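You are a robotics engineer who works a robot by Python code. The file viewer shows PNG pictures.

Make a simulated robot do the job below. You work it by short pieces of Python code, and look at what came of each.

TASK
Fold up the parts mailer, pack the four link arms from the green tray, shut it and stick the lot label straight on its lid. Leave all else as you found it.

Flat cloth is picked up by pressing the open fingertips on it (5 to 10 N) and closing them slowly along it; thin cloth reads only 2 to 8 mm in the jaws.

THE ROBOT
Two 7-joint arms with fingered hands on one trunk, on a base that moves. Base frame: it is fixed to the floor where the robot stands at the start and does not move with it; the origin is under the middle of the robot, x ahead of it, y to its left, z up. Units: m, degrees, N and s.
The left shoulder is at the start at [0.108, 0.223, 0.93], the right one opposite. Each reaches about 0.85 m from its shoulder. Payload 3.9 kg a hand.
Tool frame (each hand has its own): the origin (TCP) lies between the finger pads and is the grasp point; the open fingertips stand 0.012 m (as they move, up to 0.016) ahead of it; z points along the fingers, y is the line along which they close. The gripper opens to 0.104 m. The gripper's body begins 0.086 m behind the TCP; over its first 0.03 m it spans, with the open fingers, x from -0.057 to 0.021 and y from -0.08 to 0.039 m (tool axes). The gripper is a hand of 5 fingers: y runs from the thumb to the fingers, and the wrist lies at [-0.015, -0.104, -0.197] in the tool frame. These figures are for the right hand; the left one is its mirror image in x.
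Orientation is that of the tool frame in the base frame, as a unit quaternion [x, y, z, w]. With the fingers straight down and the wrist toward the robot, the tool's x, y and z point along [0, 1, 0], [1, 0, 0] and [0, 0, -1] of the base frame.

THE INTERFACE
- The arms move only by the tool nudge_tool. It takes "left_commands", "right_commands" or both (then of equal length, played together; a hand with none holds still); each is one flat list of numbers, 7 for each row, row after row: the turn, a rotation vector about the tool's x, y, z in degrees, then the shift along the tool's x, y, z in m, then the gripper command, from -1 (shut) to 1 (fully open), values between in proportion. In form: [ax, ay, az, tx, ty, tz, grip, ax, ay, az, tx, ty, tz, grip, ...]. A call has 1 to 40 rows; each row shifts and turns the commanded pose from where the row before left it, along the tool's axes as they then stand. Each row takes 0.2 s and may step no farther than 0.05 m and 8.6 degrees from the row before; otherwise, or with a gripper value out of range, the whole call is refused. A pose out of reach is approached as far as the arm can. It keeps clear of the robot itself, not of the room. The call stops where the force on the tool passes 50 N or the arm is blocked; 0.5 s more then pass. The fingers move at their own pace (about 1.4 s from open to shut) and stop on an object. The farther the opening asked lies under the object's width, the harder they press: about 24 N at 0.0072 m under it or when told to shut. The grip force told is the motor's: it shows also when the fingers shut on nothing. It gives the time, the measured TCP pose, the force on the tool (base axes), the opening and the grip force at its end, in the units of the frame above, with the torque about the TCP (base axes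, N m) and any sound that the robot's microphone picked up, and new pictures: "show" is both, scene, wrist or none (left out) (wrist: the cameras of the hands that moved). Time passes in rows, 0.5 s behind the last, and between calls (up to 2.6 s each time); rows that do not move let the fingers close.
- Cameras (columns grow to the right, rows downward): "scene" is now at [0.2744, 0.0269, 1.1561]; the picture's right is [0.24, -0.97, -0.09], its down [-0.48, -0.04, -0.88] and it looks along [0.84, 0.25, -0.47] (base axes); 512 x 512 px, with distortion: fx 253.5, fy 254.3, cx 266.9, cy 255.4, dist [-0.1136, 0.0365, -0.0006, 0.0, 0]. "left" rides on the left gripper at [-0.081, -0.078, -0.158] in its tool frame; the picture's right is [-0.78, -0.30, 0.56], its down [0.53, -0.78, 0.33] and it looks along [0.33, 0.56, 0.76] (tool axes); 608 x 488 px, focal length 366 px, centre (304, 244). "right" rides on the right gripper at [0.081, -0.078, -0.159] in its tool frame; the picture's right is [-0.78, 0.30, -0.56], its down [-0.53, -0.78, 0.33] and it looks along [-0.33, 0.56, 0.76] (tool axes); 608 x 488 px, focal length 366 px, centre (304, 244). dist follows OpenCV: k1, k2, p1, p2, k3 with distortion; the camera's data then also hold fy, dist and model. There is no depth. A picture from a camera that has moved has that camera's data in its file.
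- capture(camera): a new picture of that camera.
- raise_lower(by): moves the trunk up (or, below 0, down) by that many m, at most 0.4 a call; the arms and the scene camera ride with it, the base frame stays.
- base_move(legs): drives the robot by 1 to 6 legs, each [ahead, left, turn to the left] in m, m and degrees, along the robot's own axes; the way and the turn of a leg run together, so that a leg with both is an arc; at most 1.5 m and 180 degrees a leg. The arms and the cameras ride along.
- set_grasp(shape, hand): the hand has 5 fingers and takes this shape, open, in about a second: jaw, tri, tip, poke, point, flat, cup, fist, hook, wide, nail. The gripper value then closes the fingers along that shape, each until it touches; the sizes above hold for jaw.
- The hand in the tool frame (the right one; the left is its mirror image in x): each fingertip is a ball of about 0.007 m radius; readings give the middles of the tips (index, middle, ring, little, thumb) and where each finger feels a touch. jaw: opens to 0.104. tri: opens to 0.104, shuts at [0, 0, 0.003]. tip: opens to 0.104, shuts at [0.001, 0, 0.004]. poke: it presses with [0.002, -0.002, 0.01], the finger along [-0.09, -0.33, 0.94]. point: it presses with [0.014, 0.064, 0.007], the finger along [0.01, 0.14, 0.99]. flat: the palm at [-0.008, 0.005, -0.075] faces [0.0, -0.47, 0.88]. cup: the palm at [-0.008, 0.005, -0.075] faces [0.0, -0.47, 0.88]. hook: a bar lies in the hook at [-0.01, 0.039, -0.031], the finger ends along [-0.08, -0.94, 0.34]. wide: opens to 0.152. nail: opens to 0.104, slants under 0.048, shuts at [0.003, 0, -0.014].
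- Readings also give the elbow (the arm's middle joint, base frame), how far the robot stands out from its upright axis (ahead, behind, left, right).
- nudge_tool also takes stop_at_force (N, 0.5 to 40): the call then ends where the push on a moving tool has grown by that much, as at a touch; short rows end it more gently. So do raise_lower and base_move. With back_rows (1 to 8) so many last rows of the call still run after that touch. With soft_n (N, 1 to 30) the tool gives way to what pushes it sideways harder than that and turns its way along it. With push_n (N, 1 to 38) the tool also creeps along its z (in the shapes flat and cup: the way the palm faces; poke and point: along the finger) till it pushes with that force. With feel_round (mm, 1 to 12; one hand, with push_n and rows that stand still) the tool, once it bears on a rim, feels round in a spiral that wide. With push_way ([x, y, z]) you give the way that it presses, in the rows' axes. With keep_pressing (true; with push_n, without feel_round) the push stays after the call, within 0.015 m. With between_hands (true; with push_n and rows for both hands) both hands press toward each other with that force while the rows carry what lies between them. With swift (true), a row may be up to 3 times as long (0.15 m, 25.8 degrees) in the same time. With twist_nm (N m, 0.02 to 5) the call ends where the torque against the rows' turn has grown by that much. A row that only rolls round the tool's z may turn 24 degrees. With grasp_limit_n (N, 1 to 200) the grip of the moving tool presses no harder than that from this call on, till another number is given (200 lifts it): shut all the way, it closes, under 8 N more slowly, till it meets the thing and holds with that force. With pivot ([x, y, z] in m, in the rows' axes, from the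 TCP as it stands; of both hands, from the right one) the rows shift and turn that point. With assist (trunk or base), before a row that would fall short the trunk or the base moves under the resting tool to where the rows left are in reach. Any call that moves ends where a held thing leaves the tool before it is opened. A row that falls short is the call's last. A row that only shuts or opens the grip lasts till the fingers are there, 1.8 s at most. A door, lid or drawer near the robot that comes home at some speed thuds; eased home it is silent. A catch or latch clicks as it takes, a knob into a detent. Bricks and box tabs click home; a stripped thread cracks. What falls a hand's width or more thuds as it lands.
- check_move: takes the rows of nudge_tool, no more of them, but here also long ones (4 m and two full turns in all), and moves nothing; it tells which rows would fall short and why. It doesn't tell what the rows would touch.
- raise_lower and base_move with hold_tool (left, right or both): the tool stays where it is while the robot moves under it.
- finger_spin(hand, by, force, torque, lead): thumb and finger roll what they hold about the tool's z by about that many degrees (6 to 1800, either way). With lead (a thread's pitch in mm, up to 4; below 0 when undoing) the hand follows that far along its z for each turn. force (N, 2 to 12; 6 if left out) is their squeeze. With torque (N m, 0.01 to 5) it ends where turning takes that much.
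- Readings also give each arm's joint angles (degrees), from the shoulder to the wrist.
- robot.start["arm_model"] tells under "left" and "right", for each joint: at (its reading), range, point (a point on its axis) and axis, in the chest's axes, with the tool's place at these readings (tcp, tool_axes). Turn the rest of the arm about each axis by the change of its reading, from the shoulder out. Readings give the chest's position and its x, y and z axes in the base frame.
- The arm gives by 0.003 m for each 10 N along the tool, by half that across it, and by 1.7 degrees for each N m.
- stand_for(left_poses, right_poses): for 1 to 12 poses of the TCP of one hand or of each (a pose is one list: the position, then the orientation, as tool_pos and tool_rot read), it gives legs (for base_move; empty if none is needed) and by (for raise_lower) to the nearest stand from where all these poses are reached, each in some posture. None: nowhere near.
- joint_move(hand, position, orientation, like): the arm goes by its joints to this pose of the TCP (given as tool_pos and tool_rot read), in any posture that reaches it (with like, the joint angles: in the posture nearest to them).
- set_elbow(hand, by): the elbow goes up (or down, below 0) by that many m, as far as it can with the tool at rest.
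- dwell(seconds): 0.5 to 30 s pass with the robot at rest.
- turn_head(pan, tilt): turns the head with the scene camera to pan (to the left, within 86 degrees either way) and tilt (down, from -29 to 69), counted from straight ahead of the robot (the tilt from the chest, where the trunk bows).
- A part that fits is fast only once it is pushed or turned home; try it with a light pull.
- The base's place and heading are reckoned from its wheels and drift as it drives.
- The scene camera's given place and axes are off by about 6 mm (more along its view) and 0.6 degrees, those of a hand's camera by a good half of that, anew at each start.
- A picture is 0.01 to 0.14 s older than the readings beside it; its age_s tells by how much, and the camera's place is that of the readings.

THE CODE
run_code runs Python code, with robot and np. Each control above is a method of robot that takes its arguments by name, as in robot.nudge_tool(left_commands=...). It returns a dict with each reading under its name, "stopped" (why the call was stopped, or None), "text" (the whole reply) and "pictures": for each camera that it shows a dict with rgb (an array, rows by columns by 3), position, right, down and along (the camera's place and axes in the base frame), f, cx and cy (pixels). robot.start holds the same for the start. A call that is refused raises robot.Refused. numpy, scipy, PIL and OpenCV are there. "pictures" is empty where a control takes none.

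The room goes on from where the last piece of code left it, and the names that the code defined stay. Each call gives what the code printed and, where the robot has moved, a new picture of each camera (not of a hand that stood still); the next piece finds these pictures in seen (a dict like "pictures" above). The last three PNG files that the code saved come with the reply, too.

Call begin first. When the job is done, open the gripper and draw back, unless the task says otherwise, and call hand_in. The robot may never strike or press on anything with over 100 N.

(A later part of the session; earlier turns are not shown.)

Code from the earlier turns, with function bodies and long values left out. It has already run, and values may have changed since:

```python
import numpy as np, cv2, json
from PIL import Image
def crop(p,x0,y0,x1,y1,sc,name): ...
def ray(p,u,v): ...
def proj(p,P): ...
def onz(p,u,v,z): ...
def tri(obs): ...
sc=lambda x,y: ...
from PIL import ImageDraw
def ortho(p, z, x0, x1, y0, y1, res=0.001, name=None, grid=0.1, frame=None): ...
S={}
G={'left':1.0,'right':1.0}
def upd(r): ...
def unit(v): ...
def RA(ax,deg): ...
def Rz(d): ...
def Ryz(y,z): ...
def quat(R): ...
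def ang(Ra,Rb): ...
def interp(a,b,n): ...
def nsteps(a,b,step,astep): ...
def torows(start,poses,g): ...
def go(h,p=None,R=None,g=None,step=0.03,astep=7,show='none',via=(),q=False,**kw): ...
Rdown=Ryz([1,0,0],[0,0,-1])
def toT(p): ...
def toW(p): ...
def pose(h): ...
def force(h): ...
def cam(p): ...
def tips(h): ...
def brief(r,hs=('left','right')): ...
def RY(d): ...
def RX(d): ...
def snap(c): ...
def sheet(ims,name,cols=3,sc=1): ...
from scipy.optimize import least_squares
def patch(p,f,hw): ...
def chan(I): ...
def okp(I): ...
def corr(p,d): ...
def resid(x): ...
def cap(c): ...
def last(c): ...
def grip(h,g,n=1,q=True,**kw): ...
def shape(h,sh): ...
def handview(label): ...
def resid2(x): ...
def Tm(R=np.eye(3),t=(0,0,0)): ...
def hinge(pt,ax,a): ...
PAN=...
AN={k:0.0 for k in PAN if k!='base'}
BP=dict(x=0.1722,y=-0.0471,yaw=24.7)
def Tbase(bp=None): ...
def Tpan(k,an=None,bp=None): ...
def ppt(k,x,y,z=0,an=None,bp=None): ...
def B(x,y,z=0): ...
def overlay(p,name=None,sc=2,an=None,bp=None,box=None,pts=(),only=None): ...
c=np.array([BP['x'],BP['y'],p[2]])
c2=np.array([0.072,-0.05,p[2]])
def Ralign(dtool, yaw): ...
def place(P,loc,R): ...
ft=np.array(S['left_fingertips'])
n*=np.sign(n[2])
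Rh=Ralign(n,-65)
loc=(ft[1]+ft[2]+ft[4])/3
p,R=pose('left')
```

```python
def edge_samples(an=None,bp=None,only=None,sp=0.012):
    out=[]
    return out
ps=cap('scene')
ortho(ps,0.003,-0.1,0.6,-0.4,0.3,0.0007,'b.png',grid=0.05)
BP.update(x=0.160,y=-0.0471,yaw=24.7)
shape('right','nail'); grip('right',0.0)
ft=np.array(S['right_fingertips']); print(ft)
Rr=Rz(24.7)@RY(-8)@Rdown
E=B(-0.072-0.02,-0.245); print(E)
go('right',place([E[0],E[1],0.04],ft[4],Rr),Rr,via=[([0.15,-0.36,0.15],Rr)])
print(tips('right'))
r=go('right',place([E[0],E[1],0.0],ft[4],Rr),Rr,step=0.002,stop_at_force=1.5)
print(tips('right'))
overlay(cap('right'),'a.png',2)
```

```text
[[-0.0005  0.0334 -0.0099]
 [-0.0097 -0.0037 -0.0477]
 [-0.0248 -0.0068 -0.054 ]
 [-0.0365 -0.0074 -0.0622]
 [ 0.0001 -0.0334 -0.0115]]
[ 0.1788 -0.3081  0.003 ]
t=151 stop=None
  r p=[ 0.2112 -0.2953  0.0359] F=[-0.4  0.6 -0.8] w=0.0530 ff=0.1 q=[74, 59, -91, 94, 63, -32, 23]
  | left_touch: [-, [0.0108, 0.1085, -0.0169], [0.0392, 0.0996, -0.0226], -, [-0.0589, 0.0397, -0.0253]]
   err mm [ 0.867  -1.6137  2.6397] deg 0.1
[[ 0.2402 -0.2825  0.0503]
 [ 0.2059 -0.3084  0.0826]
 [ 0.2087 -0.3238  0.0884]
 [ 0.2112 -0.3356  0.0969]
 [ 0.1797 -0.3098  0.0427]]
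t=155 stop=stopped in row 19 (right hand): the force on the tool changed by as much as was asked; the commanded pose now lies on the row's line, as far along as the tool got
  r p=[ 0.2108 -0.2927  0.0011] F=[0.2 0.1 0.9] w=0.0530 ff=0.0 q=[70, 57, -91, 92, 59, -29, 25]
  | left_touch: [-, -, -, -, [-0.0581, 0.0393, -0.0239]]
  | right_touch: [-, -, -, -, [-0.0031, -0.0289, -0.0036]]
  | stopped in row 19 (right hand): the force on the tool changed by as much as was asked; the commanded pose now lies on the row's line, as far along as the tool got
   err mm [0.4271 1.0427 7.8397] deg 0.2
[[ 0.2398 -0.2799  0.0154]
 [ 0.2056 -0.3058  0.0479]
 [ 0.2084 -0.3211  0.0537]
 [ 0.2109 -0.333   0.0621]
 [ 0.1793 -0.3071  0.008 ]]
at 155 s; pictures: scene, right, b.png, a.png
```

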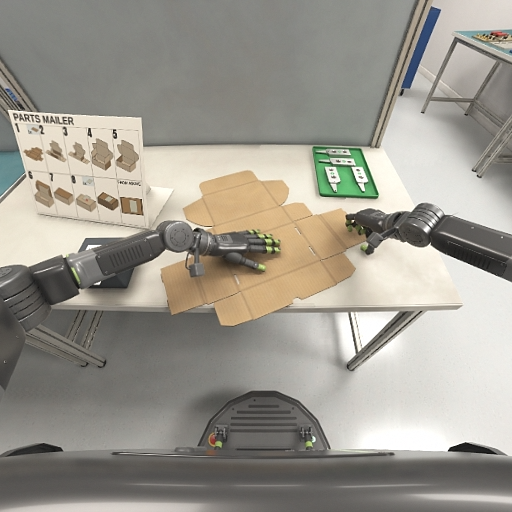

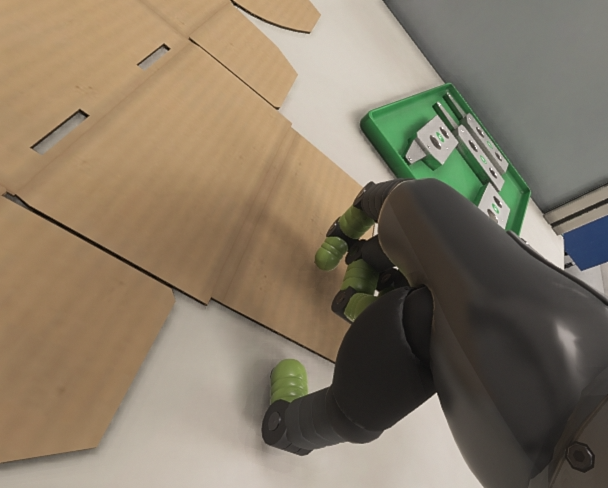

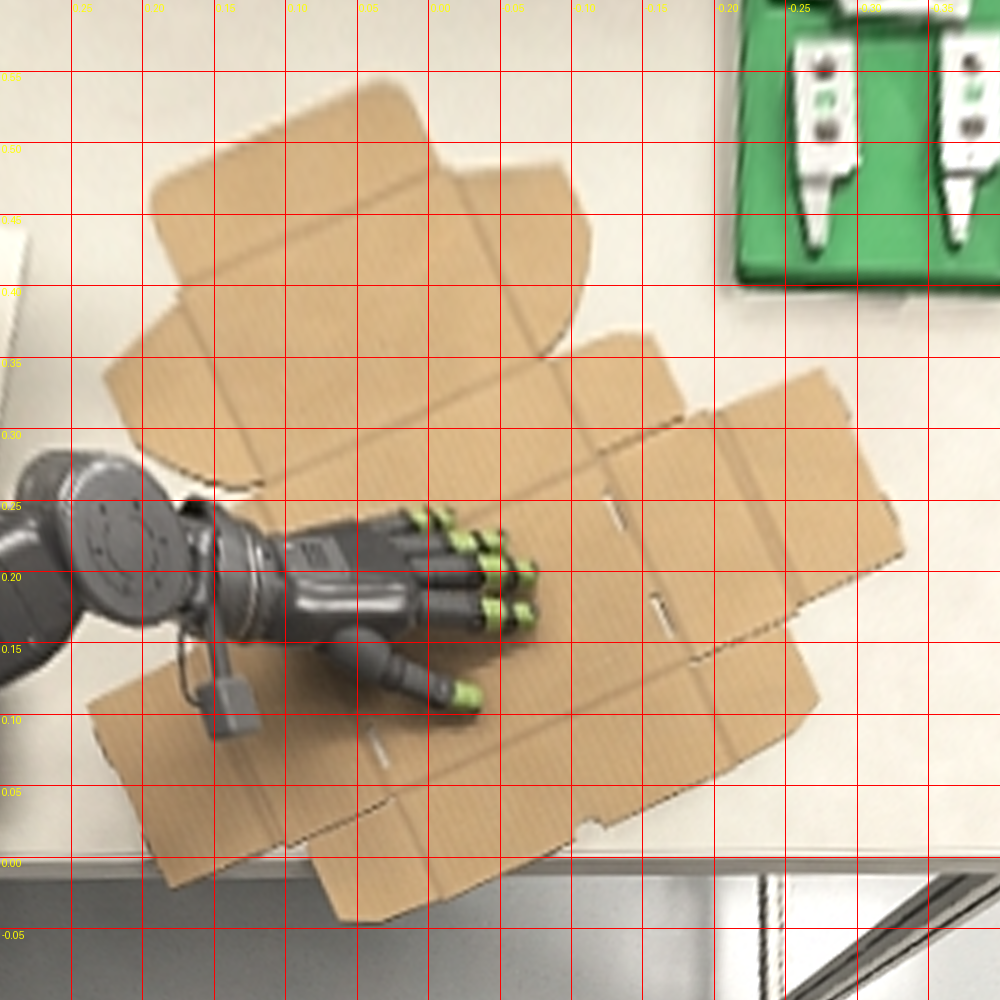

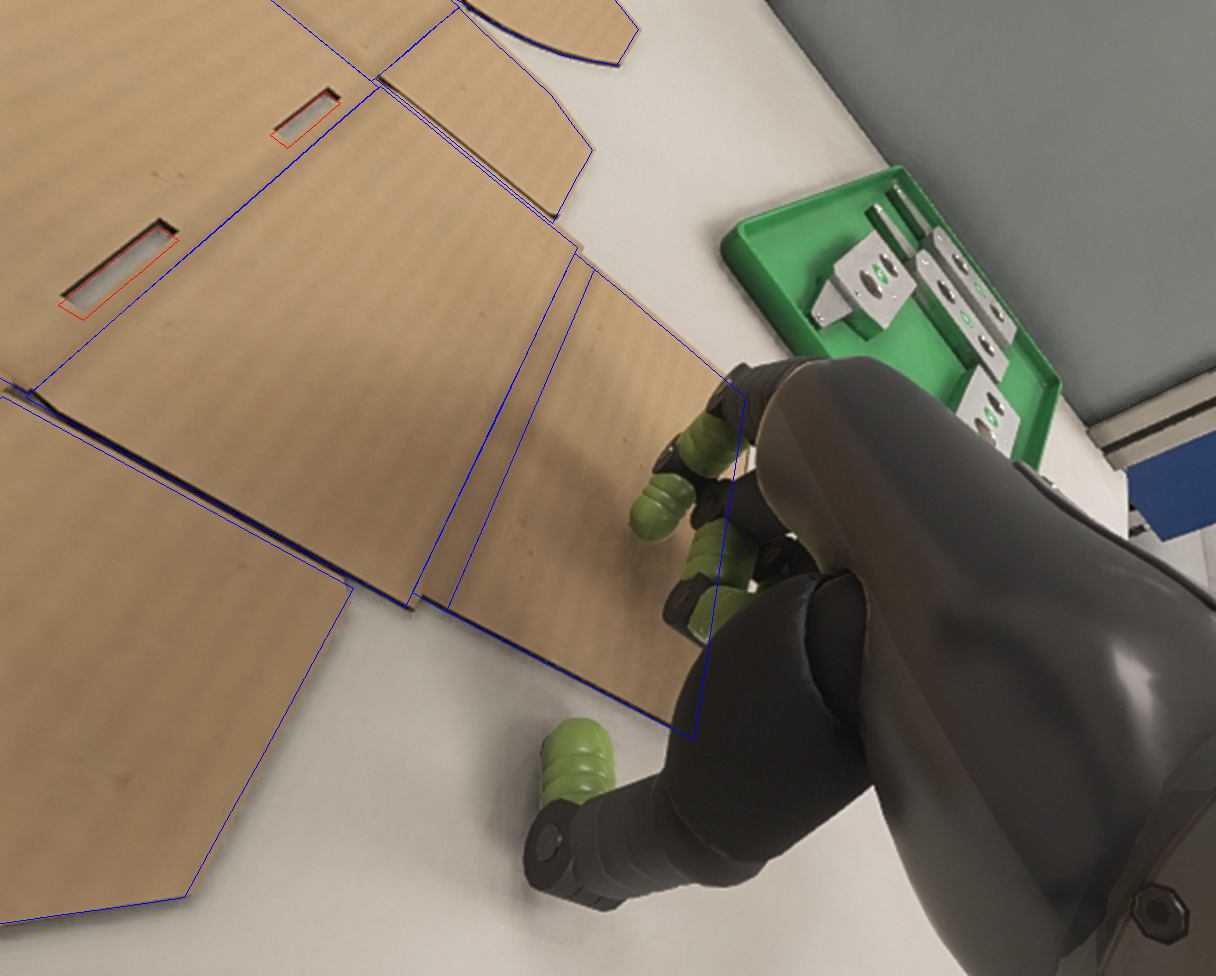

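```python
def tl(h,v): return list(pose(h)[1].T@unit(v))
dx=Rz(24.7)@np.array([1,0,0.])
for k in range(3):
    p,R=pose('right')
    r=go('right',p+dx*(0.012 if k==0 else 0.005),R,step=0.002,push_n=2,push_way=tl('right',[0,0,-1]))
    print(tips('right')[[0,4]])
overlay(cap('right'),'a.png',2)
```

```text
t=157 stop=None
  r p=[ 0.2218 -0.2863  0.0012] F=[-0.4 -1.2  2.2] w=0.0530 ff=0.1 q=[70, 55, -91, 89, 61, -29, 24]
  | left_touch: [-, -, -, -, [-0.0582, 0.0413, -0.0253]]
  | right_touch: [-, -, -, -, [-0.0032, -0.0301, -0.0029]]
   err mm [0.1253 1.3665 0.1   ] deg 0.0
[[ 0.2508 -0.2735  0.0155]
 [ 0.1903 -0.3007  0.0081]]
t=158 stop=None
  r p=[ 0.2258 -0.2849  0.0019] F=[-1.1 -0.6  0.4] w=0.0519 ff=0.0 q=[71, 54, -91, 88, 61, -30, 23]
  | left_touch: [-, -, [0.0387, 0.1007, -0.0232], -, [-0.0579, 0.0413, -0.0242]]
  | right_touch: [-, -, -, -, [0.0006, -0.0296, -0.0057]]
   err mm [-0.5541 -0.7137  0.7   ] deg 0.1
[[ 0.2548 -0.2721  0.0163]
 [ 0.1925 -0.299   0.009 ]]
t=159 stop=None
  r p=[ 0.2306 -0.2839  0.0003] F=[-1.3 -1.2  2.4] w=0.0513 ff=0.1 q=[71, 53, -90, 87, 62, -29, 22]
  | left_touch: [-, -, -, -, [-0.0576, 0.0403, -0.0249]]
  | right_touch: [-, -, -, -, [0.0014, -0.0284, -0.0053]]
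   err mm [ 0.282  -1.1023 -1.6   ] deg 0.1
[[ 0.2597 -0.2711  0.0146]
 [ 0.1967 -0.2962  0.0078]]
at 159 s; pictures: scene, right, a.png
```

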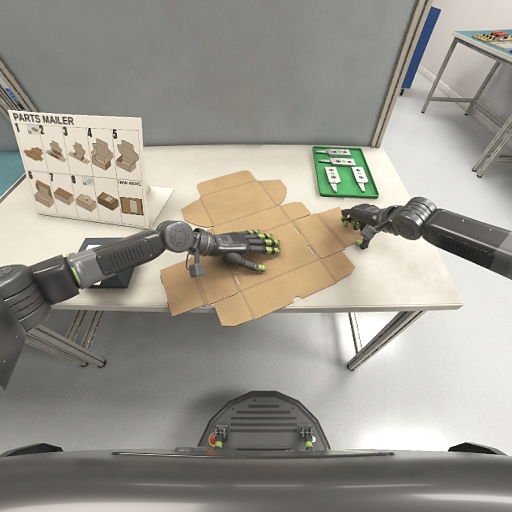

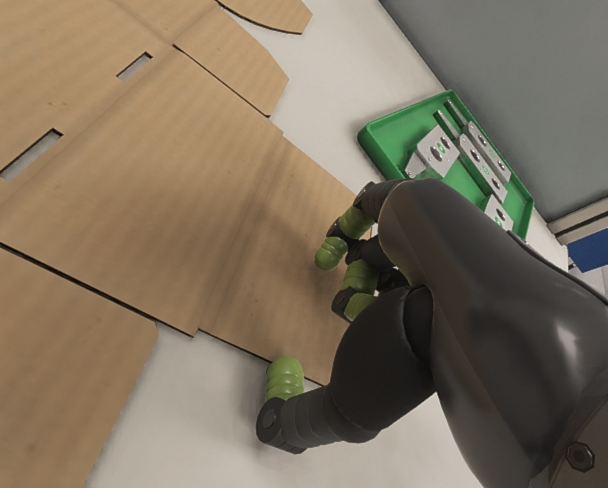

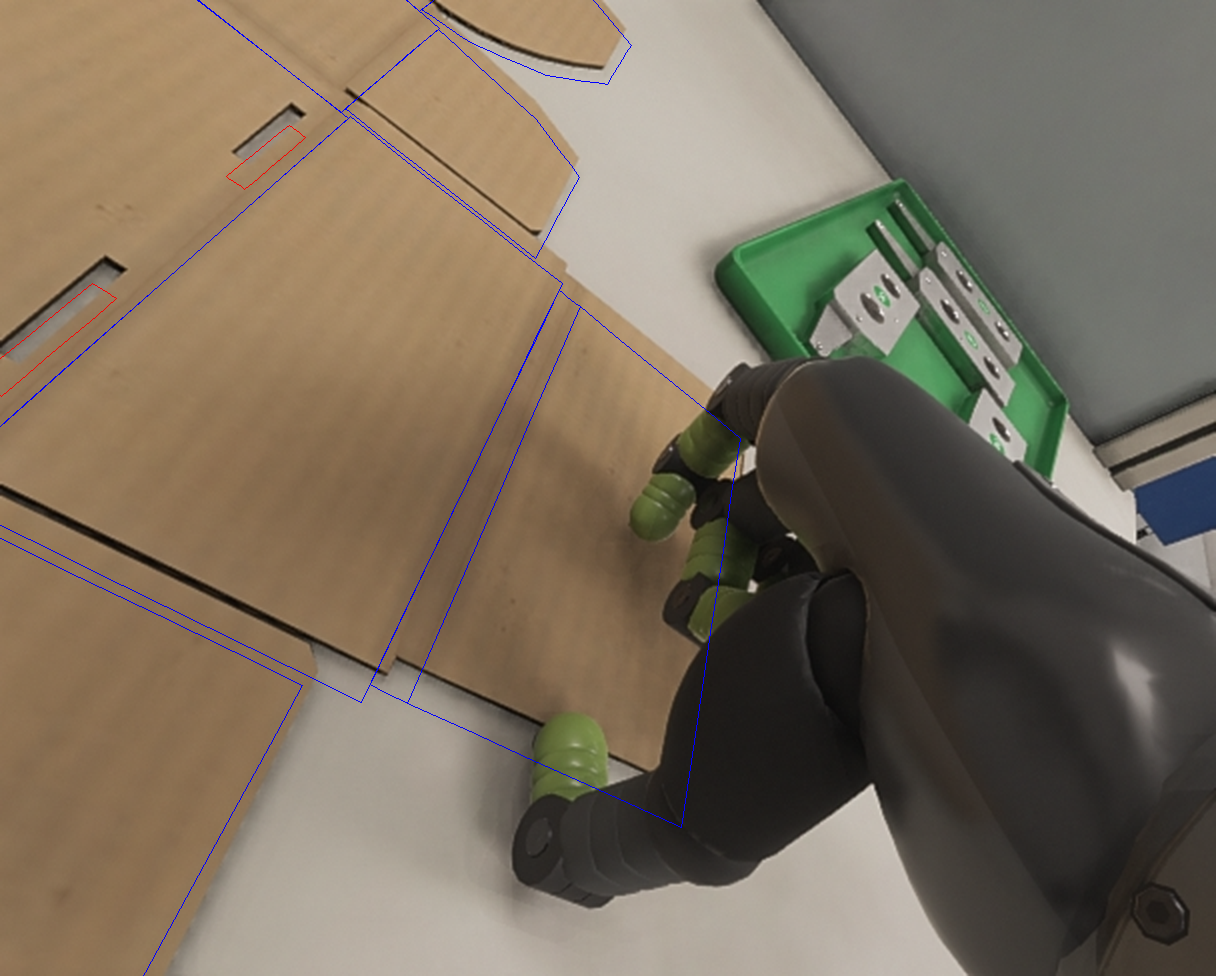

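```python
nl=n.copy()
r=grip('left',1,8,q=False,push_n=14,push_way=list(nl),keep_pressing=True)
p,R=pose('right'); th=tips('right')[4]
go('right',p-dx*0.01+[0,0,0.015],q=True)
grip('right',-0.3); ft=np.array(S['right_fingertips']); print(ft[[0,4]])
Rr=Rz(5)@RY(-7)@Rdown
go('right',place(th-dx*0.008+[0,0,0.01],ft[4],Rr),Rr,q=True)
r=go('right',place(th-dx*0.008-[0,0,0.008],ft[4],Rr),Rr,step=0.002,stop_at_force=1.5)
for k in range(3):
    p,R=pose('right')
    r=go('right',p+dx*(0.008 if k==0 else 0.004),R,step=0.002,push_n=3,push_way=tl('right',[0,0,-1]))
    print(tips('right')[[0,4]],force('left'))
overlay(cap('right'),'a.png',2)
```

```text
t=161 stop=None
  l p=[ 0.1381  0.0151 -0.0406] F=[-1.1  1.5 14.9] w=0.0598 ff=0.1 q=[57, 37, -80, 84, 101, -33, -39]
  | left_mean force: [-1.62, 1.7, 10.87]
  | left_still pressing with: 14
  | left_touch: [-, [0.0096, 0.1078, -0.0173], [0.0382, 0.1, -0.0223], -, [-0.0592, 0.0403, -0.0266]]
  | right_mean force: [-0.18, 0.18, 0.93]
  | right_touch: [-, -, -, -, [-0.0016, -0.0301, -0.0027]]
[[ 0.0014  0.0252 -0.015 ]
 [ 0.0008 -0.026  -0.0147]]
t=168 stop=stopped in row 8 (right hand): the force on the tool changed by as much as was asked; the commanded pose now lies on the row's line, as far along as the tool got
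  r p=[ 0.2174 -0.299  -0.0034] F=[ 0.2 -0.5 -0.2] w=0.0365 ff=0.1 q=[64, 54, -83, 94, 37, -45, 56]
  | left_still pressing with: 14
  | left_touch: [-, [0.0114, 0.1078, -0.0178], [0.0391, 0.0999, -0.0233], -, [-0.0582, 0.0412, -0.0262]]
  | stopped in row 8 (right hand): the force on the tool changed by as much as was asked; the commanded pose now lies on the row's line, as far along as the tool got
   err mm [-0.0147 -1.0357  8.0739] deg 0.2
t=169 stop=None
  r p=[ 0.2243 -0.2957 -0.0034] F=[-1.9 -1.1  3.9] w=0.0367 ff=0.1 q=[64, 52, -83, 93, 37, -45, 55]
  | left_still pressing with: 14
  | left_touch: [-, -, [0.0384, 0.0988, -0.0236], -, [-0.0574, 0.041, -0.0258]]
  | right_touch: [-, -, -, -, [0.0018, -0.0261, -0.0079]]
   err mm [-0.2796  0.0352  0.    ] deg 0.2
[[ 0.2483 -0.2912  0.0135]
 [ 0.1968 -0.2974  0.0081]] [ 0.4198  1.4435 12.2   ]
t=170 stop=None
  r p=[ 0.2271 -0.2936 -0.0031] F=[-3.5 -2.2  3.5] w=0.0368 ff=0.0 q=[65, 52, -83, 92, 38, -45, 55]
  | left_still pressing with: 14
  | left_touch: [-, -, [0.0392, 0.1005, -0.0229], -, [-0.0582, 0.0421, -0.0276]]
  | right_touch: [-, -, -, -, [0.0012, -0.026, -0.0069]]
   err mm [-0.8294  0.374   0.3   ] deg 0.0
[[ 0.2511 -0.2891  0.0138]
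 [ 0.199  -0.2949  0.0092]] [-1.0979  1.0605 13.8   ]
t=171 stop=None
  r p=[ 0.2312 -0.2938 -0.0036] F=[-3.4 -1.9  3.1] w=0.0370 ff=0.1 q=[65, 51, -83, 91, 38, -45, 54]
  | left_still pressing with: 14
  | left_touch: [-, -, [0.0381, 0.1003, -0.0238], -, [-0.0591, 0.0424, -0.0265]]
  | right_touch: [-, -, -, -, [0.002, -0.0253, -0.0068]]
   err mm [ 0.423  -1.8467 -0.5   ] deg 0.0
[[ 0.2551 -0.2893  0.0133]
 [ 0.203  -0.2951  0.0087]] [-0.8478  0.8007 12.8   ]
at 171 s; pictures: scene, right, left, a.png
```

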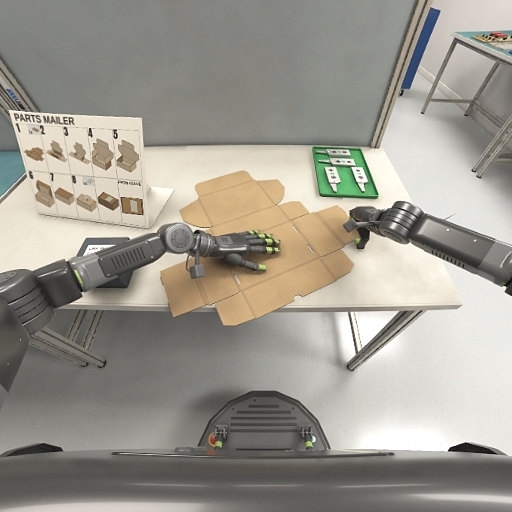

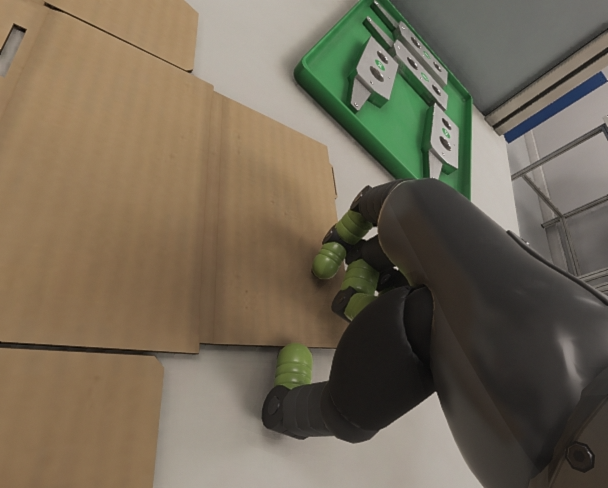

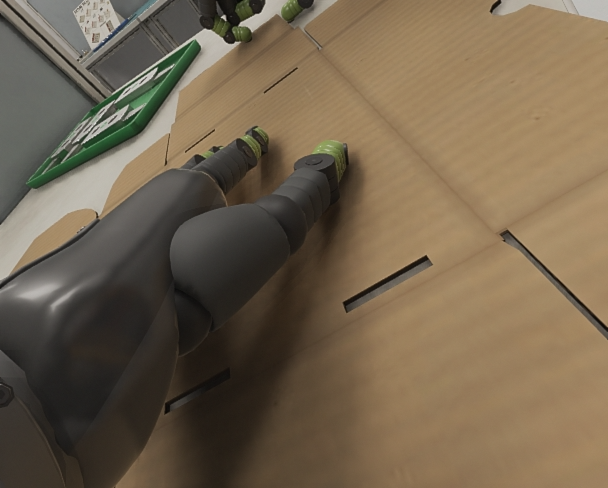

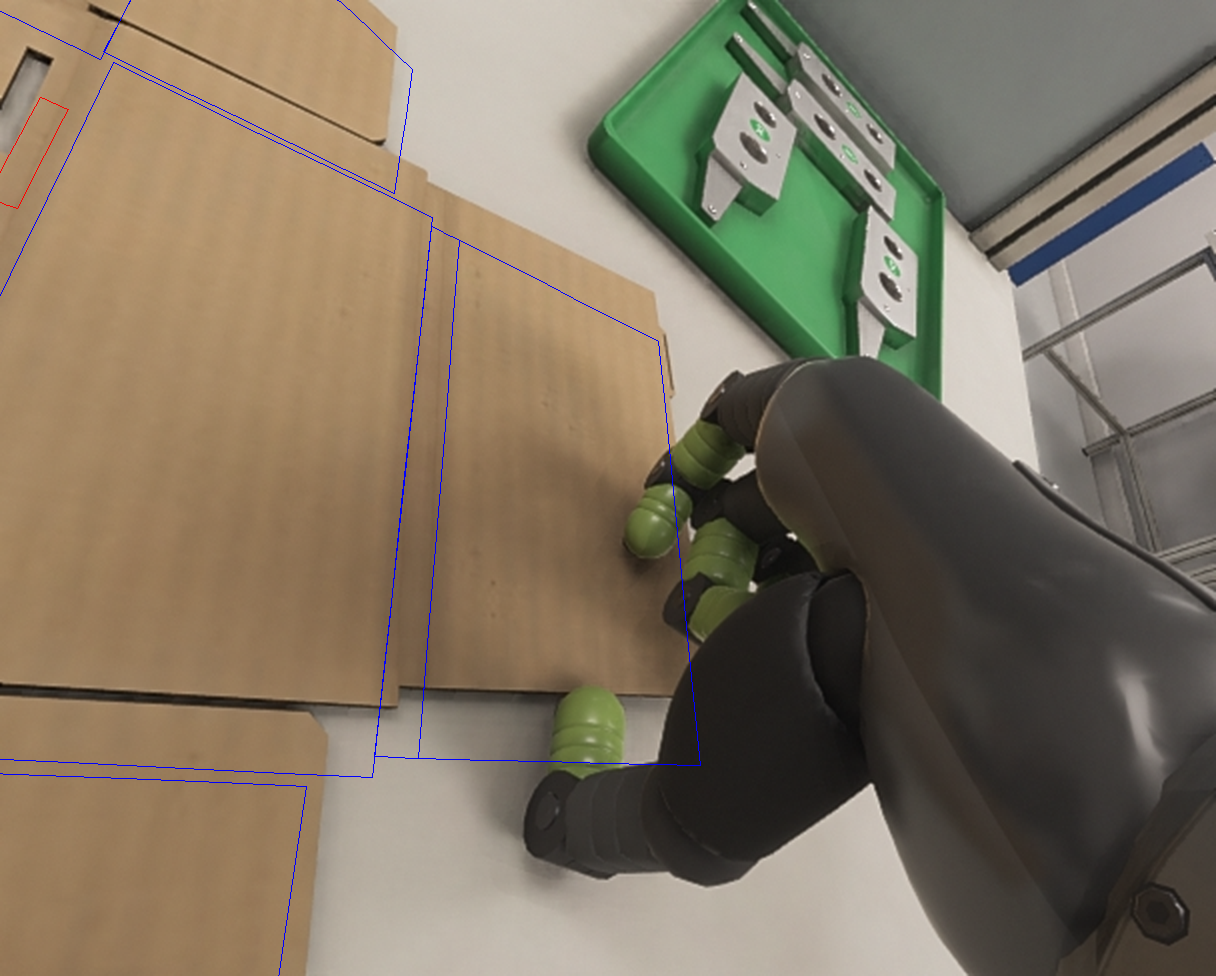

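```python
p,R=pose('right'); go('right',p+[-0.02,-0.03,0.15],via=[(p-dx*0.008,None),(p-dx*0.008+[0,0,0.03],None)],q=True)
p,R=pose('left'); go('left',p+[-0.05,0.1,0.2],via=[(p+[0,0,0.08],None)],q=True)
from scipy.ndimage import map_coordinates, gaussian_filter
from matplotlib.path import Path as MPath
```

```text
Traceback (most recent call last):
  File "code25", line 5, in <module>
    from matplotlib.path import Path as MPath
ModuleNotFoundError: No module named 'matplotlib'
at 175 s; pictures: scene, right, left
```

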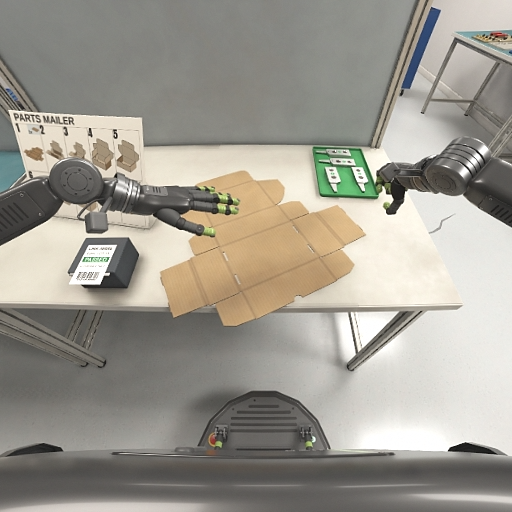

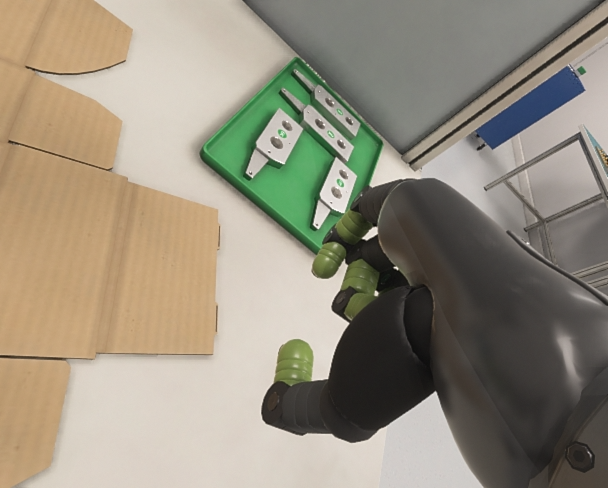

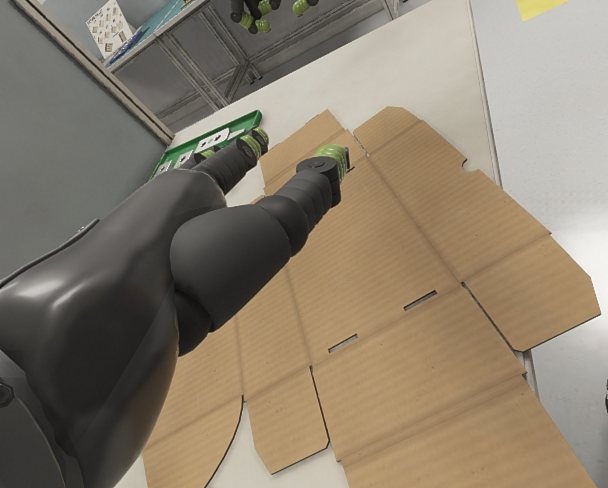

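```python
from scipy.ndimage import map_coordinates, gaussian_filter
def inpoly(pts,poly):
    x,y=pts[:,0],pts[:,1]; c=np.zeros(len(pts),bool)
    for i in range(len(poly)):
        (x1,y1),(x2,y2)=poly[i],poly[(i+1)%len(poly)]
        if y1!=y2: c^=((y1>y)!=(y2>y))&(x<(x2-x1)*(y-y1)/(y2-y1)+x1)
    return c
def allT(an,bp):
    T={'base':Tbase(bp)}
    def g(k):
        if k not in T: par,pt,ax,_=PAN[k]; T[k]=g(par)@hinge(pt,ax,an[k])
        return T[k]
    for k in PAN: g(k)
    return T
def hits(T,o,P,skip=None,tmax=np.inf):
    # does ray o->P meet any panel (before parameter tmax)
    H=np.zeros(len(P),bool)
    for k in PAN:
        Ti=np.linalg.inv(T[k]); a=Ti[:3,:3]@o+Ti[:3,3]; b=P@Ti[:3,:3].T+Ti[:3,3]
        with np.errstate(all='ignore'): t=a[2]/(a[2]-b[:,2])
        X=a+(b-a)*t[:,None]; ok=(t>0)&(t<tmax)&inpoly(X[:,:2],PAN[k][3])
        if skip is not None: ok&=(skip!=k)
        H|=ok
    return H
ES=[]
for k,(par,pt,ax,pl) in PAN.items():
    pl=np.array(pl); cen=pl.mean(0)
    for i in range(len(pl)):
        a,b=pl[i],pl[(i+1)%len(pl)]; L=np.linalg.norm(b-a)
        if L<0.02: continue
        nn=np.array([b[1]-a[1],a[0]-b[0]])/L; nn*=np.sign(nn@((a+b)/2-cen)); m=int(L/0.008)
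        for t in (np.arange(m)+.5)/m: ES.append((k,a+(b-a)*t,(b-a)/L,nn))
EK=np.array([e[0] for e in ES]); EP=np.array([e[1] for e in ES]); ED=np.array([e[2] for e in ES]); EN=np.array([e[3] for e in ES])
def epts(T,XY,idx=None):
    K=EK if idx is None else EK[idx]; out=np.zeros((len(K),3))
    for k in PAN:
        m=K==k; out[m]=XY[m]@T[k][:3,:2].T+T[k][:3,3]
    return out
def fit(pics,free,ws=(10,6,3,2),inner=False,only=None,apply=True,verbose=True):
    an=dict(AN);bp=dict(BP)
    def setx(x):
        for k,v in zip(free,x):
            if k in an: an[k]=v
            else: bp[k]=v
    x=np.array([an[k] if k in an else bp.get(k,0) for k in free],float); sc_=np.array([0.001 if k in 'xyz' else 1 for k in free])
    pre=[]
    for p in pics:
        I=gaussian_filter(p['rgb'].astype('f4'),(0.7,0.7,0)); sat=(I[...,0]-I[...,2])/(I[...,0]+15); lum=np.log(I.mean(2)+10)
        hand=((I.mean(2)<85)&(sat<0.22))|((I[...,1]>I[...,0]+4)&(I[...,1]>I[...,2]+15))
        hand=cv2.dilate(cv2.morphologyEx(hand.astype('u1'),cv2.MORPH_OPEN,np.ones((4,4),'u1')),np.ones((5,5),'u1'))
        pre.append((sat,lum,hand))
    for w in ws:
        setx(x); T=allT(an,bp); P=epts(T,EP); Pd=epts(T,EP+ED*0.002); Po=epts(T,EP+EN*0.004); M=[]
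        for p,(sat,lum,hand) in zip(pics,pre):
            o=p['position']; vis=~hits(T,o,P,EK,0.985)&(((P-o)@p['along'])>0.03)
            if only: vis&=np.isin(EK,only)
            sil=~hits(T,o,Po)
            uv=proj(p,P); d=proj(p,Pd)-uv; d/=np.linalg.norm(d,axis=1)[:,None]+1e-9; nn=np.stack([d[:,1],-d[:,0]],1); nn*=np.sign(((proj(p,Po)-uv)*nn).sum(1))[:,None]
            H_,W_=sat.shape; ww=w*(1.5 if p.get('cam')!='scene' else 1)
            vis&=(uv[:,0]>ww)&(uv[:,0]<W_-ww)&(uv[:,1]>ww)&(uv[:,1]<H_-ww)
            ts=np.arange(-ww-1,ww+1.01,0.25); idx=[];tg=[];ns=[]
            for i in np.where(vis&(sil|inner))[0]:
                Q=uv[i]+ts[:,None]*nn[i]
                if sil[i]:
                    v=map_coordinates(sat,[Q[:,1],Q[:,0]],order=1); g=v[:-8]-v[8:]; thr=0.08
                else:
                    v=map_coordinates(lum,[Q[:,1],Q[:,0]],order=1); g=np.abs(v[:-8]-v[8:]); thr=0.06
                j=np.argmax(g); q=Q[j+4]
                if g[j]<thr or hand[int(q[1]),int(q[0])]: continue
                idx.append(i);tg.append(q);ns.append(nn[i])
            if idx: M.append((p,np.array(idx),np.array(tg),np.array(ns)))
        x00=x.copy()
        def rs(y):
            setx(y); T=allT(an,bp)
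            return np.concatenate([((proj(p,epts(T,EP[idx],idx))-tg)*ns).sum(1) for p,idx,tg,ns in M]+[(y-x00)/sc_*0.05])
        so=least_squares(rs,x,x_scale=sc_,loss='cauchy',f_scale=max(0.7,w/4),max_nfev=15); x=so.x
    setx(x)
    if verbose: print('fit',{k:round(float(v),4 if k in 'xyz' else 1) for k,v in zip(free,x)},'n',len(so.fun),'med',np.median(np.abs(so.fun)).round(2))
    if apply: AN.update(an);BP.update(bp)
    return an,bp
BP.update(yaw=27)
ps=cap('scene'); fit([ps],['x','y','yaw']); overlay(ps,'a.png',3,box=(130,130,430,380))
```

```text
fit {'x': 0.1631, 'y': -0.0445, 'yaw': 27.3} n 226 med 0.25
at 175 s; pictures: a.png
```

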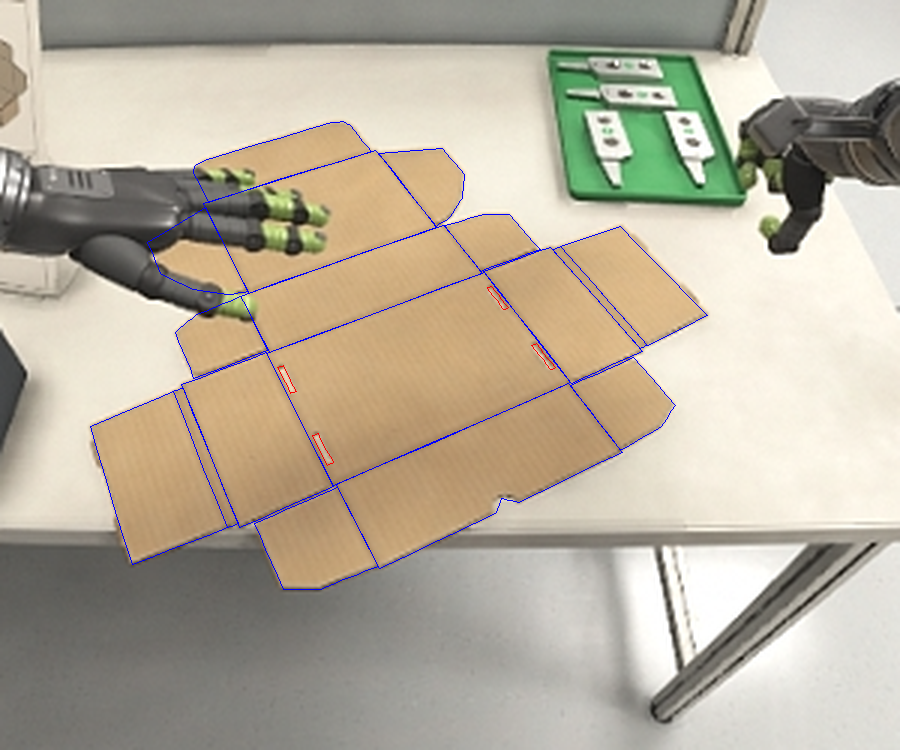

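```python
def both(PL,PR,show='none',q=False,gl=None,gr=None,**kw):
    sl,sr=pose('left'),pose('right')
    while PL:
        a,PL=PL[:40],PL[40:]; b,PR=PR[:40],PR[40:]
        r=upd(robot.nudge_tool(left_commands=torows(sl,a,G['left'] if gl is None else gl),right_commands=torows(sr,b,G['right'] if gr is None else gr),show=show,**kw)); sl,sr=a[-1],b[-1]
        if r['stopped']: break
    if not q: brief(r)
    return r
def go2(L,R_,step=0.03,astep=7,**kw):
    sl,sr=pose('left'),pose('right'); L=(np.array(L[0],float),sl[1] if L[1] is None else L[1]); R_=(np.array(R_[0],float),sr[1] if R_[1] is None else R_[1])
    n=max(nsteps(sl,L,step,astep),nsteps(sr,R_,step,astep))
    return both(interp(sl,L,n),interp(sr,R_,n),**kw)
def ftip(h,i=0): return np.array(S[h+'_fingertips'][i])
def tipgo(h,P,R=None,i=0,**kw):
    R=pose(h)[1] if R is None else R
    return go(h,place(P,ftip(h,i),R),R,**kw)
shape('left','poke');shape('right','poke')
RL=Rz(-45)@Rdown; RR=Rz(45)@Rdown
a=B(0.093,0.200);b=B(0.093,-0.200)
go2((place([a[0],a[1],0.08],ftip('left'),RL),RL),(place([b[0],b[1],0.08],ftip('right'),RR),RR),q=True)
go2((place([a[0],a[1],0.02],ftip('left'),RL),RL),(place([b[0],b[1],0.02],ftip('right'),RR),RR),step=0.01)
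tipgo('left',[a[0],a[1],0.0],RL,step=0.002,stop_at_force=1.5)
tipgo('right',[b[0],b[1],0.0],RR,step=0.002,stop_at_force=1.5)
print(tips('left')[0],tips('right')[0],a,b)
```

```text
t=184 stop=None
  l p=[0.1555 0.1789 0.0244] F=[ 1.3  0.4 -0.4] w=0.0000 ff=0.0 q=[69, 55, -83, 97, 79, -43, -4]
  r p=[ 0.3387 -0.1822  0.0224] F=[ 0.4  0.9 -0.2] w=0.0003 ff=0.0 q=[74, 16, -71, 33, 92, -52, -39]
t=186 stop=stopped in row 9 (left hand): the force on the tool changed by as much as was asked; the commanded pose now lies on the row's line, as far along as the tool got
  l p=[0.1548 0.1791 0.0101] F=[0.  0.  2.2] w=0.0000 ff=0.0 q=[68, 55, -84, 97, 77, -42, -4]
  | left_touch: [[-0.0047, 0.0039, 0.0113], -, -, -, -]
  | stopped in row 9 (left hand): the force on the tool changed by as much as was asked; the commanded pose now lies on the row's line, as far along as the tool got
   err mm [0.2004 0.8461 7.4   ] deg 0.3
t=188 stop=stopped in row 8 (right hand): the force on the tool changed by as much as was asked; the commanded pose now lies on the row's line, as far along as the tool got
  r p=[ 0.3405 -0.1803  0.0115] F=[-0.2  0.1  1.5] w=0.0003 ff=0.1 q=[73, 15, -70, 29, 92, -52, -42]
  | left_touch: [[-0.0046, 0.0031, 0.0111], -, -, -, -]
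  | right_touch: [[0.0049, 0.0033, 0.0111], -, -, -, -]
  | stopped in row 8 (right hand): the force on the tool changed by as much as was asked; the commanded pose now lies on the row's line, as far along as the tool got
   err mm [0.8961 1.9361 8.1   ] deg 0.4
[0.1533 0.1781 0.0064] [ 0.3399 -0.1784  0.0085] [0.1542 0.1759 0.003 ] [ 0.3374 -0.1796  0.003 ]
at 188 s; pictures: scene, right, left
```

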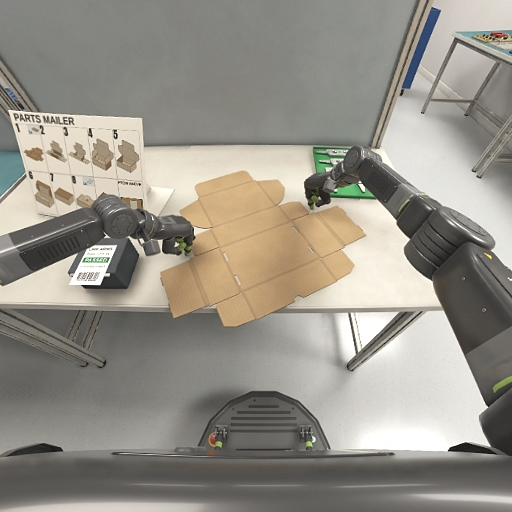

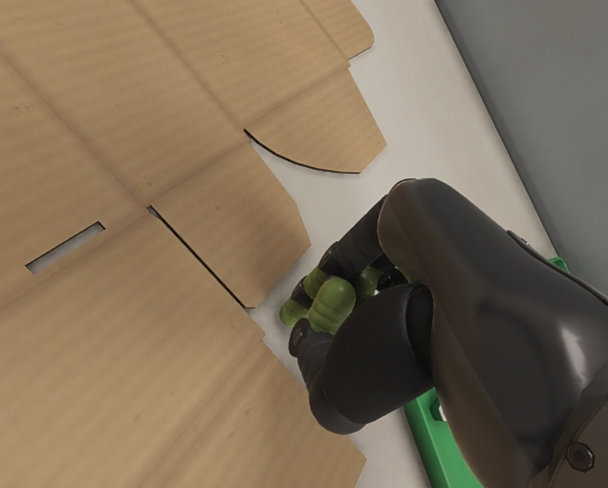

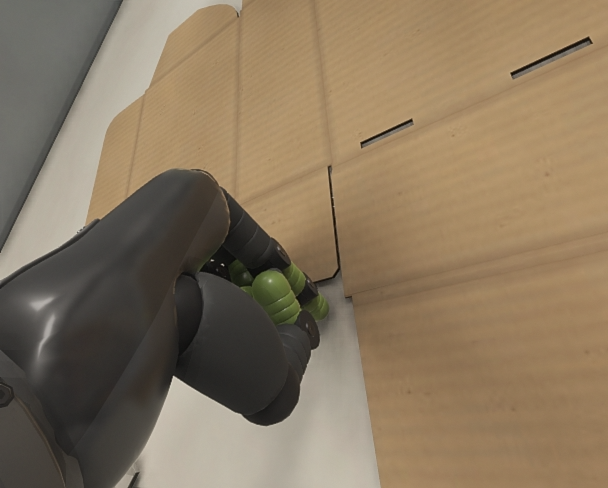

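```python
b0=dict(BP); b1=dict(x=0.04,y=-0.05,yaw=0)
zl,zr=pose('left')[0][2],pose('right')[0][2]
PL=[];PR=[]
N=38
for k in range(N+1):
    t=k/N; bp={q:b0[q]+(b1[q]-b0[q])*t for q in('x','y','yaw')}
    off=0.093-0.010*min(1,(k+1)/3)
    a=place(ppt('base',off,0.198,bp=bp),ftip('left'),RL); b=place(ppt('base',off,-0.198,bp=bp),ftip('right'),RR); a[2]=zl;b[2]=zr
    PL.append((a,RL));PR.append((b,RR))
r=both(PL,PR,push_n=1.5)
BP.update(b1)
ps=cap('scene'); fit([ps],['x','y','yaw']); overlay(ps,'a.png',3,box=(130,150,430,400))
```

```text
t=196 stop=None
  l p=[0.1238 0.1488 0.0099] F=[-0.   1.7  2.3] w=0.0000 ff=0.2 q=[66, 55, -84, 104, 68, -43, 7]
  r p=[ 0.1228 -0.2494  0.0146] F=[-0.4  0.4  0.6] w=0.0003 ff=0.0 q=[58, 60, -73, 105, 72, -45, -1]
  | left_touch: [[-0.0052, -0.0064, 0.0066], -, -, -, -]
  | right_touch: [[0.0054, 0.0024, 0.011], -, -, -, -]
fit {'x': 0.0581, 'y': -0.0756, 'yaw': 8.7} n 44 med 0.65
at 196 s; pictures: scene, right, left, a.png
```

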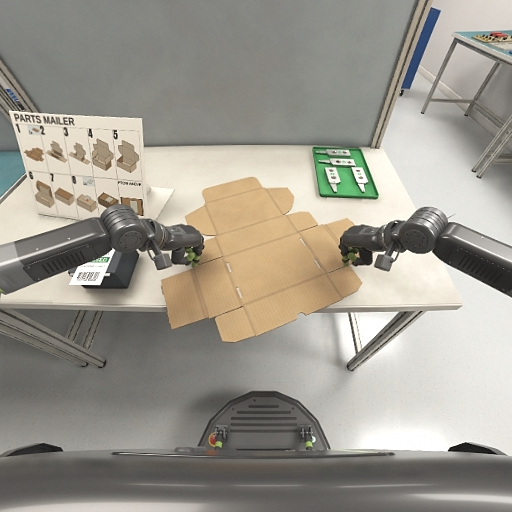

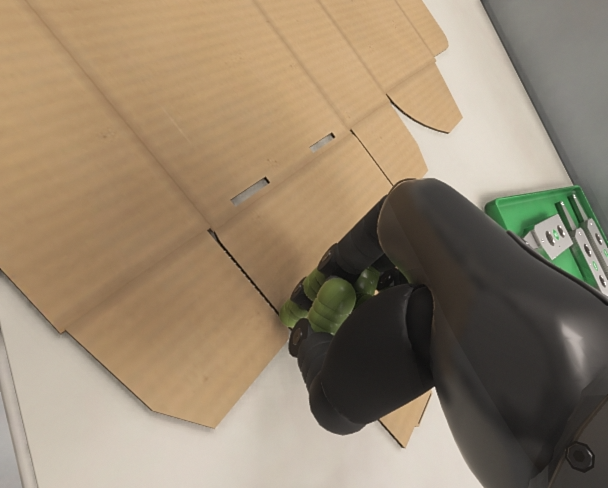

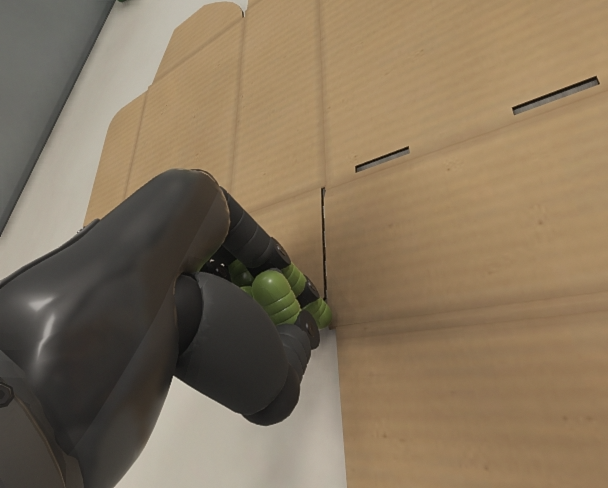

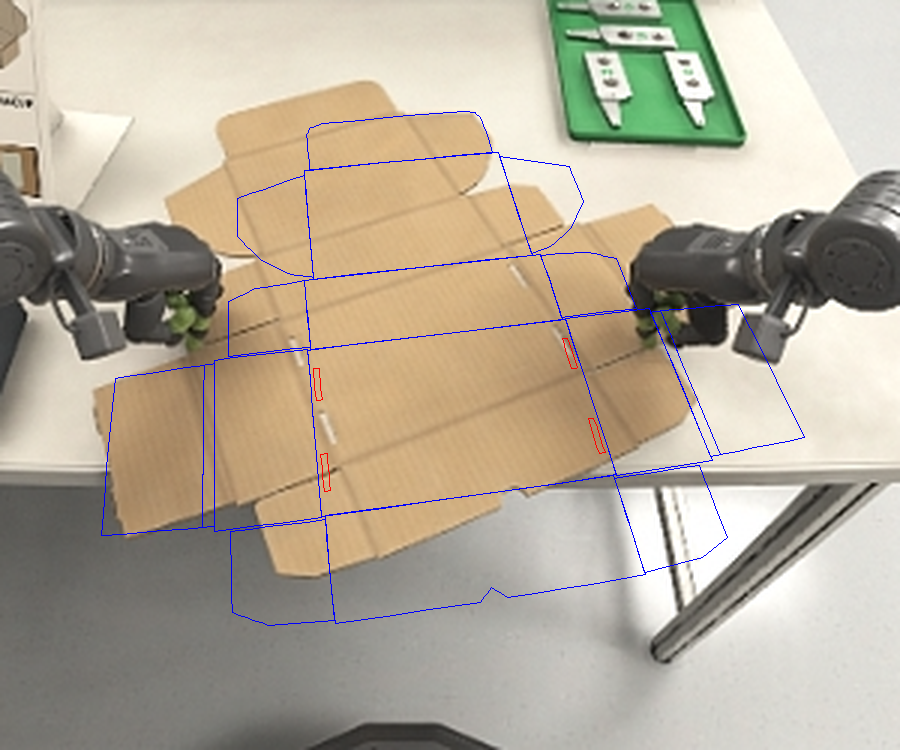

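```python
BP.update(x=0.12,y=-0.047,yaw=21)
fit([ps],['x','y','yaw'],ws=(14,10,6,3,2)); 
p,R=pose('right'); go('right',p+[0,0,0.03],q=True)
b=B(0.093,-0.200)
tipgo('right',[b[0],b[1],0.02],RR,q=True)
tipgo('right',[b[0],b[1],0.0],RR,step=0.002,stop_at_force=2)
r=both([pose('left')]*4,[pose('right')]*4,push_n=5)
print(np.linalg.inv(Tbase())@np.append(tips('left')[0],1),np.linalg.inv(Tbase())@np.append(tips('right')[0],1))
overlay(cap('scene'),'a.png',3,box=(130,150,430,400))
```

```text
fit {'x': 0.121, 'y': -0.0562, 'yaw': 23.7} n 210 med 0.26
t=202 stop=stopped in row 8 (right hand): the force on the tool changed by as much as was asked; the commanded pose now lies on the row's line, as far along as the tool got
  r p=[ 0.2892 -0.2029  0.0105] F=[ 0.2 -1.1 -0.3] w=0.0003 ff=0.1 q=[67, 30, -70, 58, 83, -51, -25]
  | left_touch: [[-0.0061, -0.0008, 0.0092], -, -, -, -]
  | right_touch: [[0.0057, 0.0034, 0.0115], -, -, -, -]
  | stopped in row 8 (right hand): the force on the tool changed by as much as was asked; the commanded pose now lies on the row's line, as far along as the tool got
   err mm [0.6717 0.5304 7.8   ] deg 0.3
t=203 stop=None
  l p=[0.1242 0.1502 0.0103] F=[0.4 0.9 5.2] w=0.0000 ff=0.1 q=[66, 55, -84, 104, 68, -43, 7]
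  r p=[ 0.2891 -0.203   0.0103] F=[-0.5  0.9  4. ] w=0.0003 ff=0.0 q=[67, 30, -70, 58, 83, -51, -25]
  | left_mean force: [-0.96, 0.1, 5.26]
  | left_touch: [[-0.0049, 0.002, 0.0078], -, -, -, -]
  | right_mean force: [-0.4, 0.16, 4.49]
  | right_touch: [[0.0048, 0.0034, 0.011], -, -, -, -]
[0.0831 0.1876 0.0056 1.    ] [ 0.0936 -0.2003  0.0045  1.    ]
at 203 s; pictures: scene, right, a.png
```

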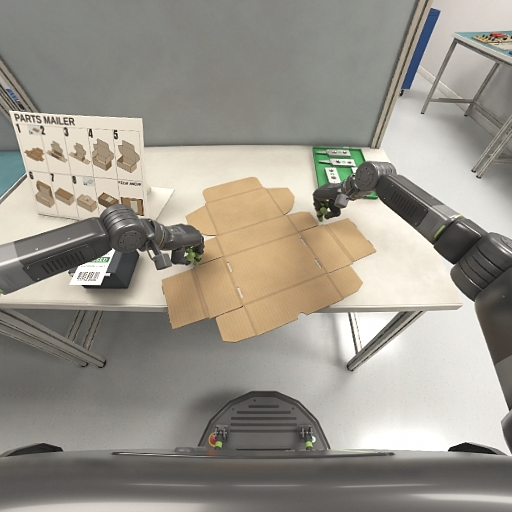

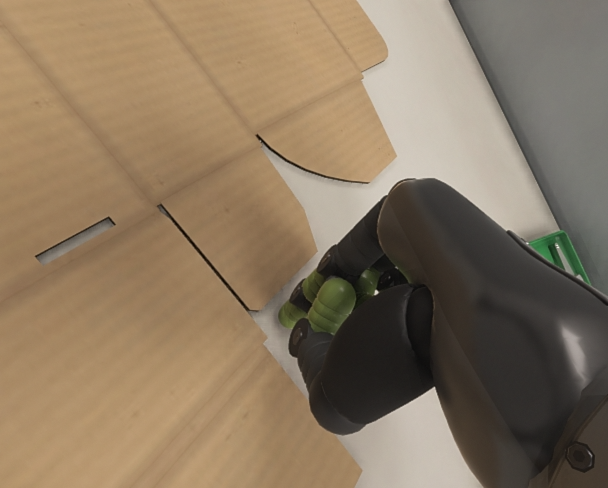

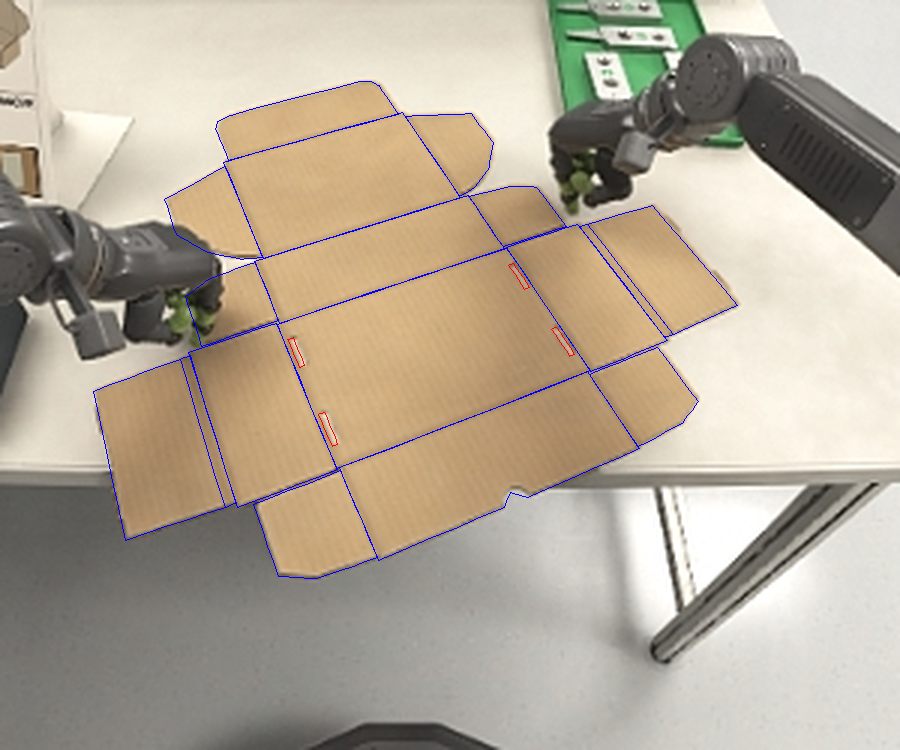

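```python
c=tips('left')[0].copy(); zr=pose('right')[0][2]
poses=[];N=30
for k in range(N+1):
    yaw=23.7*(1-k/N); off=0.0936-0.0831-0.011*min(1,(k+1)/3)
    b=place(c+Rz(yaw)@np.array([off,-0.392,0]),ftip('right'),RR); b[2]=zr; poses.append((b,RR))
def run(h,poses,show='none',q=False,g=None,**kw):
    st=pose(h); 
    if g is not None and not hasattr(g,'__len__'): G[h]=g
    k=0
    while poses:
        ch,poses=poses[:40],poses[40:]
        gg=g[k:k+40] if hasattr(g,'__len__') else G[h]; k+=40
        r=upd(robot.nudge_tool(**{h+'_commands':torows(st,ch,gg)},show=show,**kw)); st=ch[-1]
        if hasattr(g,'__len__'): G[h]=gg[-1]
        if r['stopped']: break
    if not q: brief(r,(h,)); print('   err mm',(pose(h)[0]-st[0])*1000,'deg %.1f'%ang(pose(h)[1],st[1]))
    return r
run('right',poses,push_n=5)
BP.update(x=0.04,y=-0.04,yaw=0)
ps=cap('scene'); fit([ps],['x','y','yaw']); overlay(ps,'a.png',3,box=(130,150,430,400))
```

```text
t=210 stop=None
  r p=[ 0.1231 -0.2441  0.0114] F=[ 0.7 -0.9  3.3] w=0.0003 ff=0.0 q=[55, 58, -69, 104, 70, -47, -1]
  | left_touch: [[-0.0046, 0.0038, 0.0095], -, -, -, -]
  | right_touch: [[0.0041, 0.0004, 0.0076], -, -, -, -]
   err mm [ 0.1181 -0.0563  1.1   ] deg 0.2
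fit {'x': 0.0441, 'y': -0.0434, 'yaw': 0.8} n 228 med 0.27
at 210 s; pictures: scene, right, a.png
```

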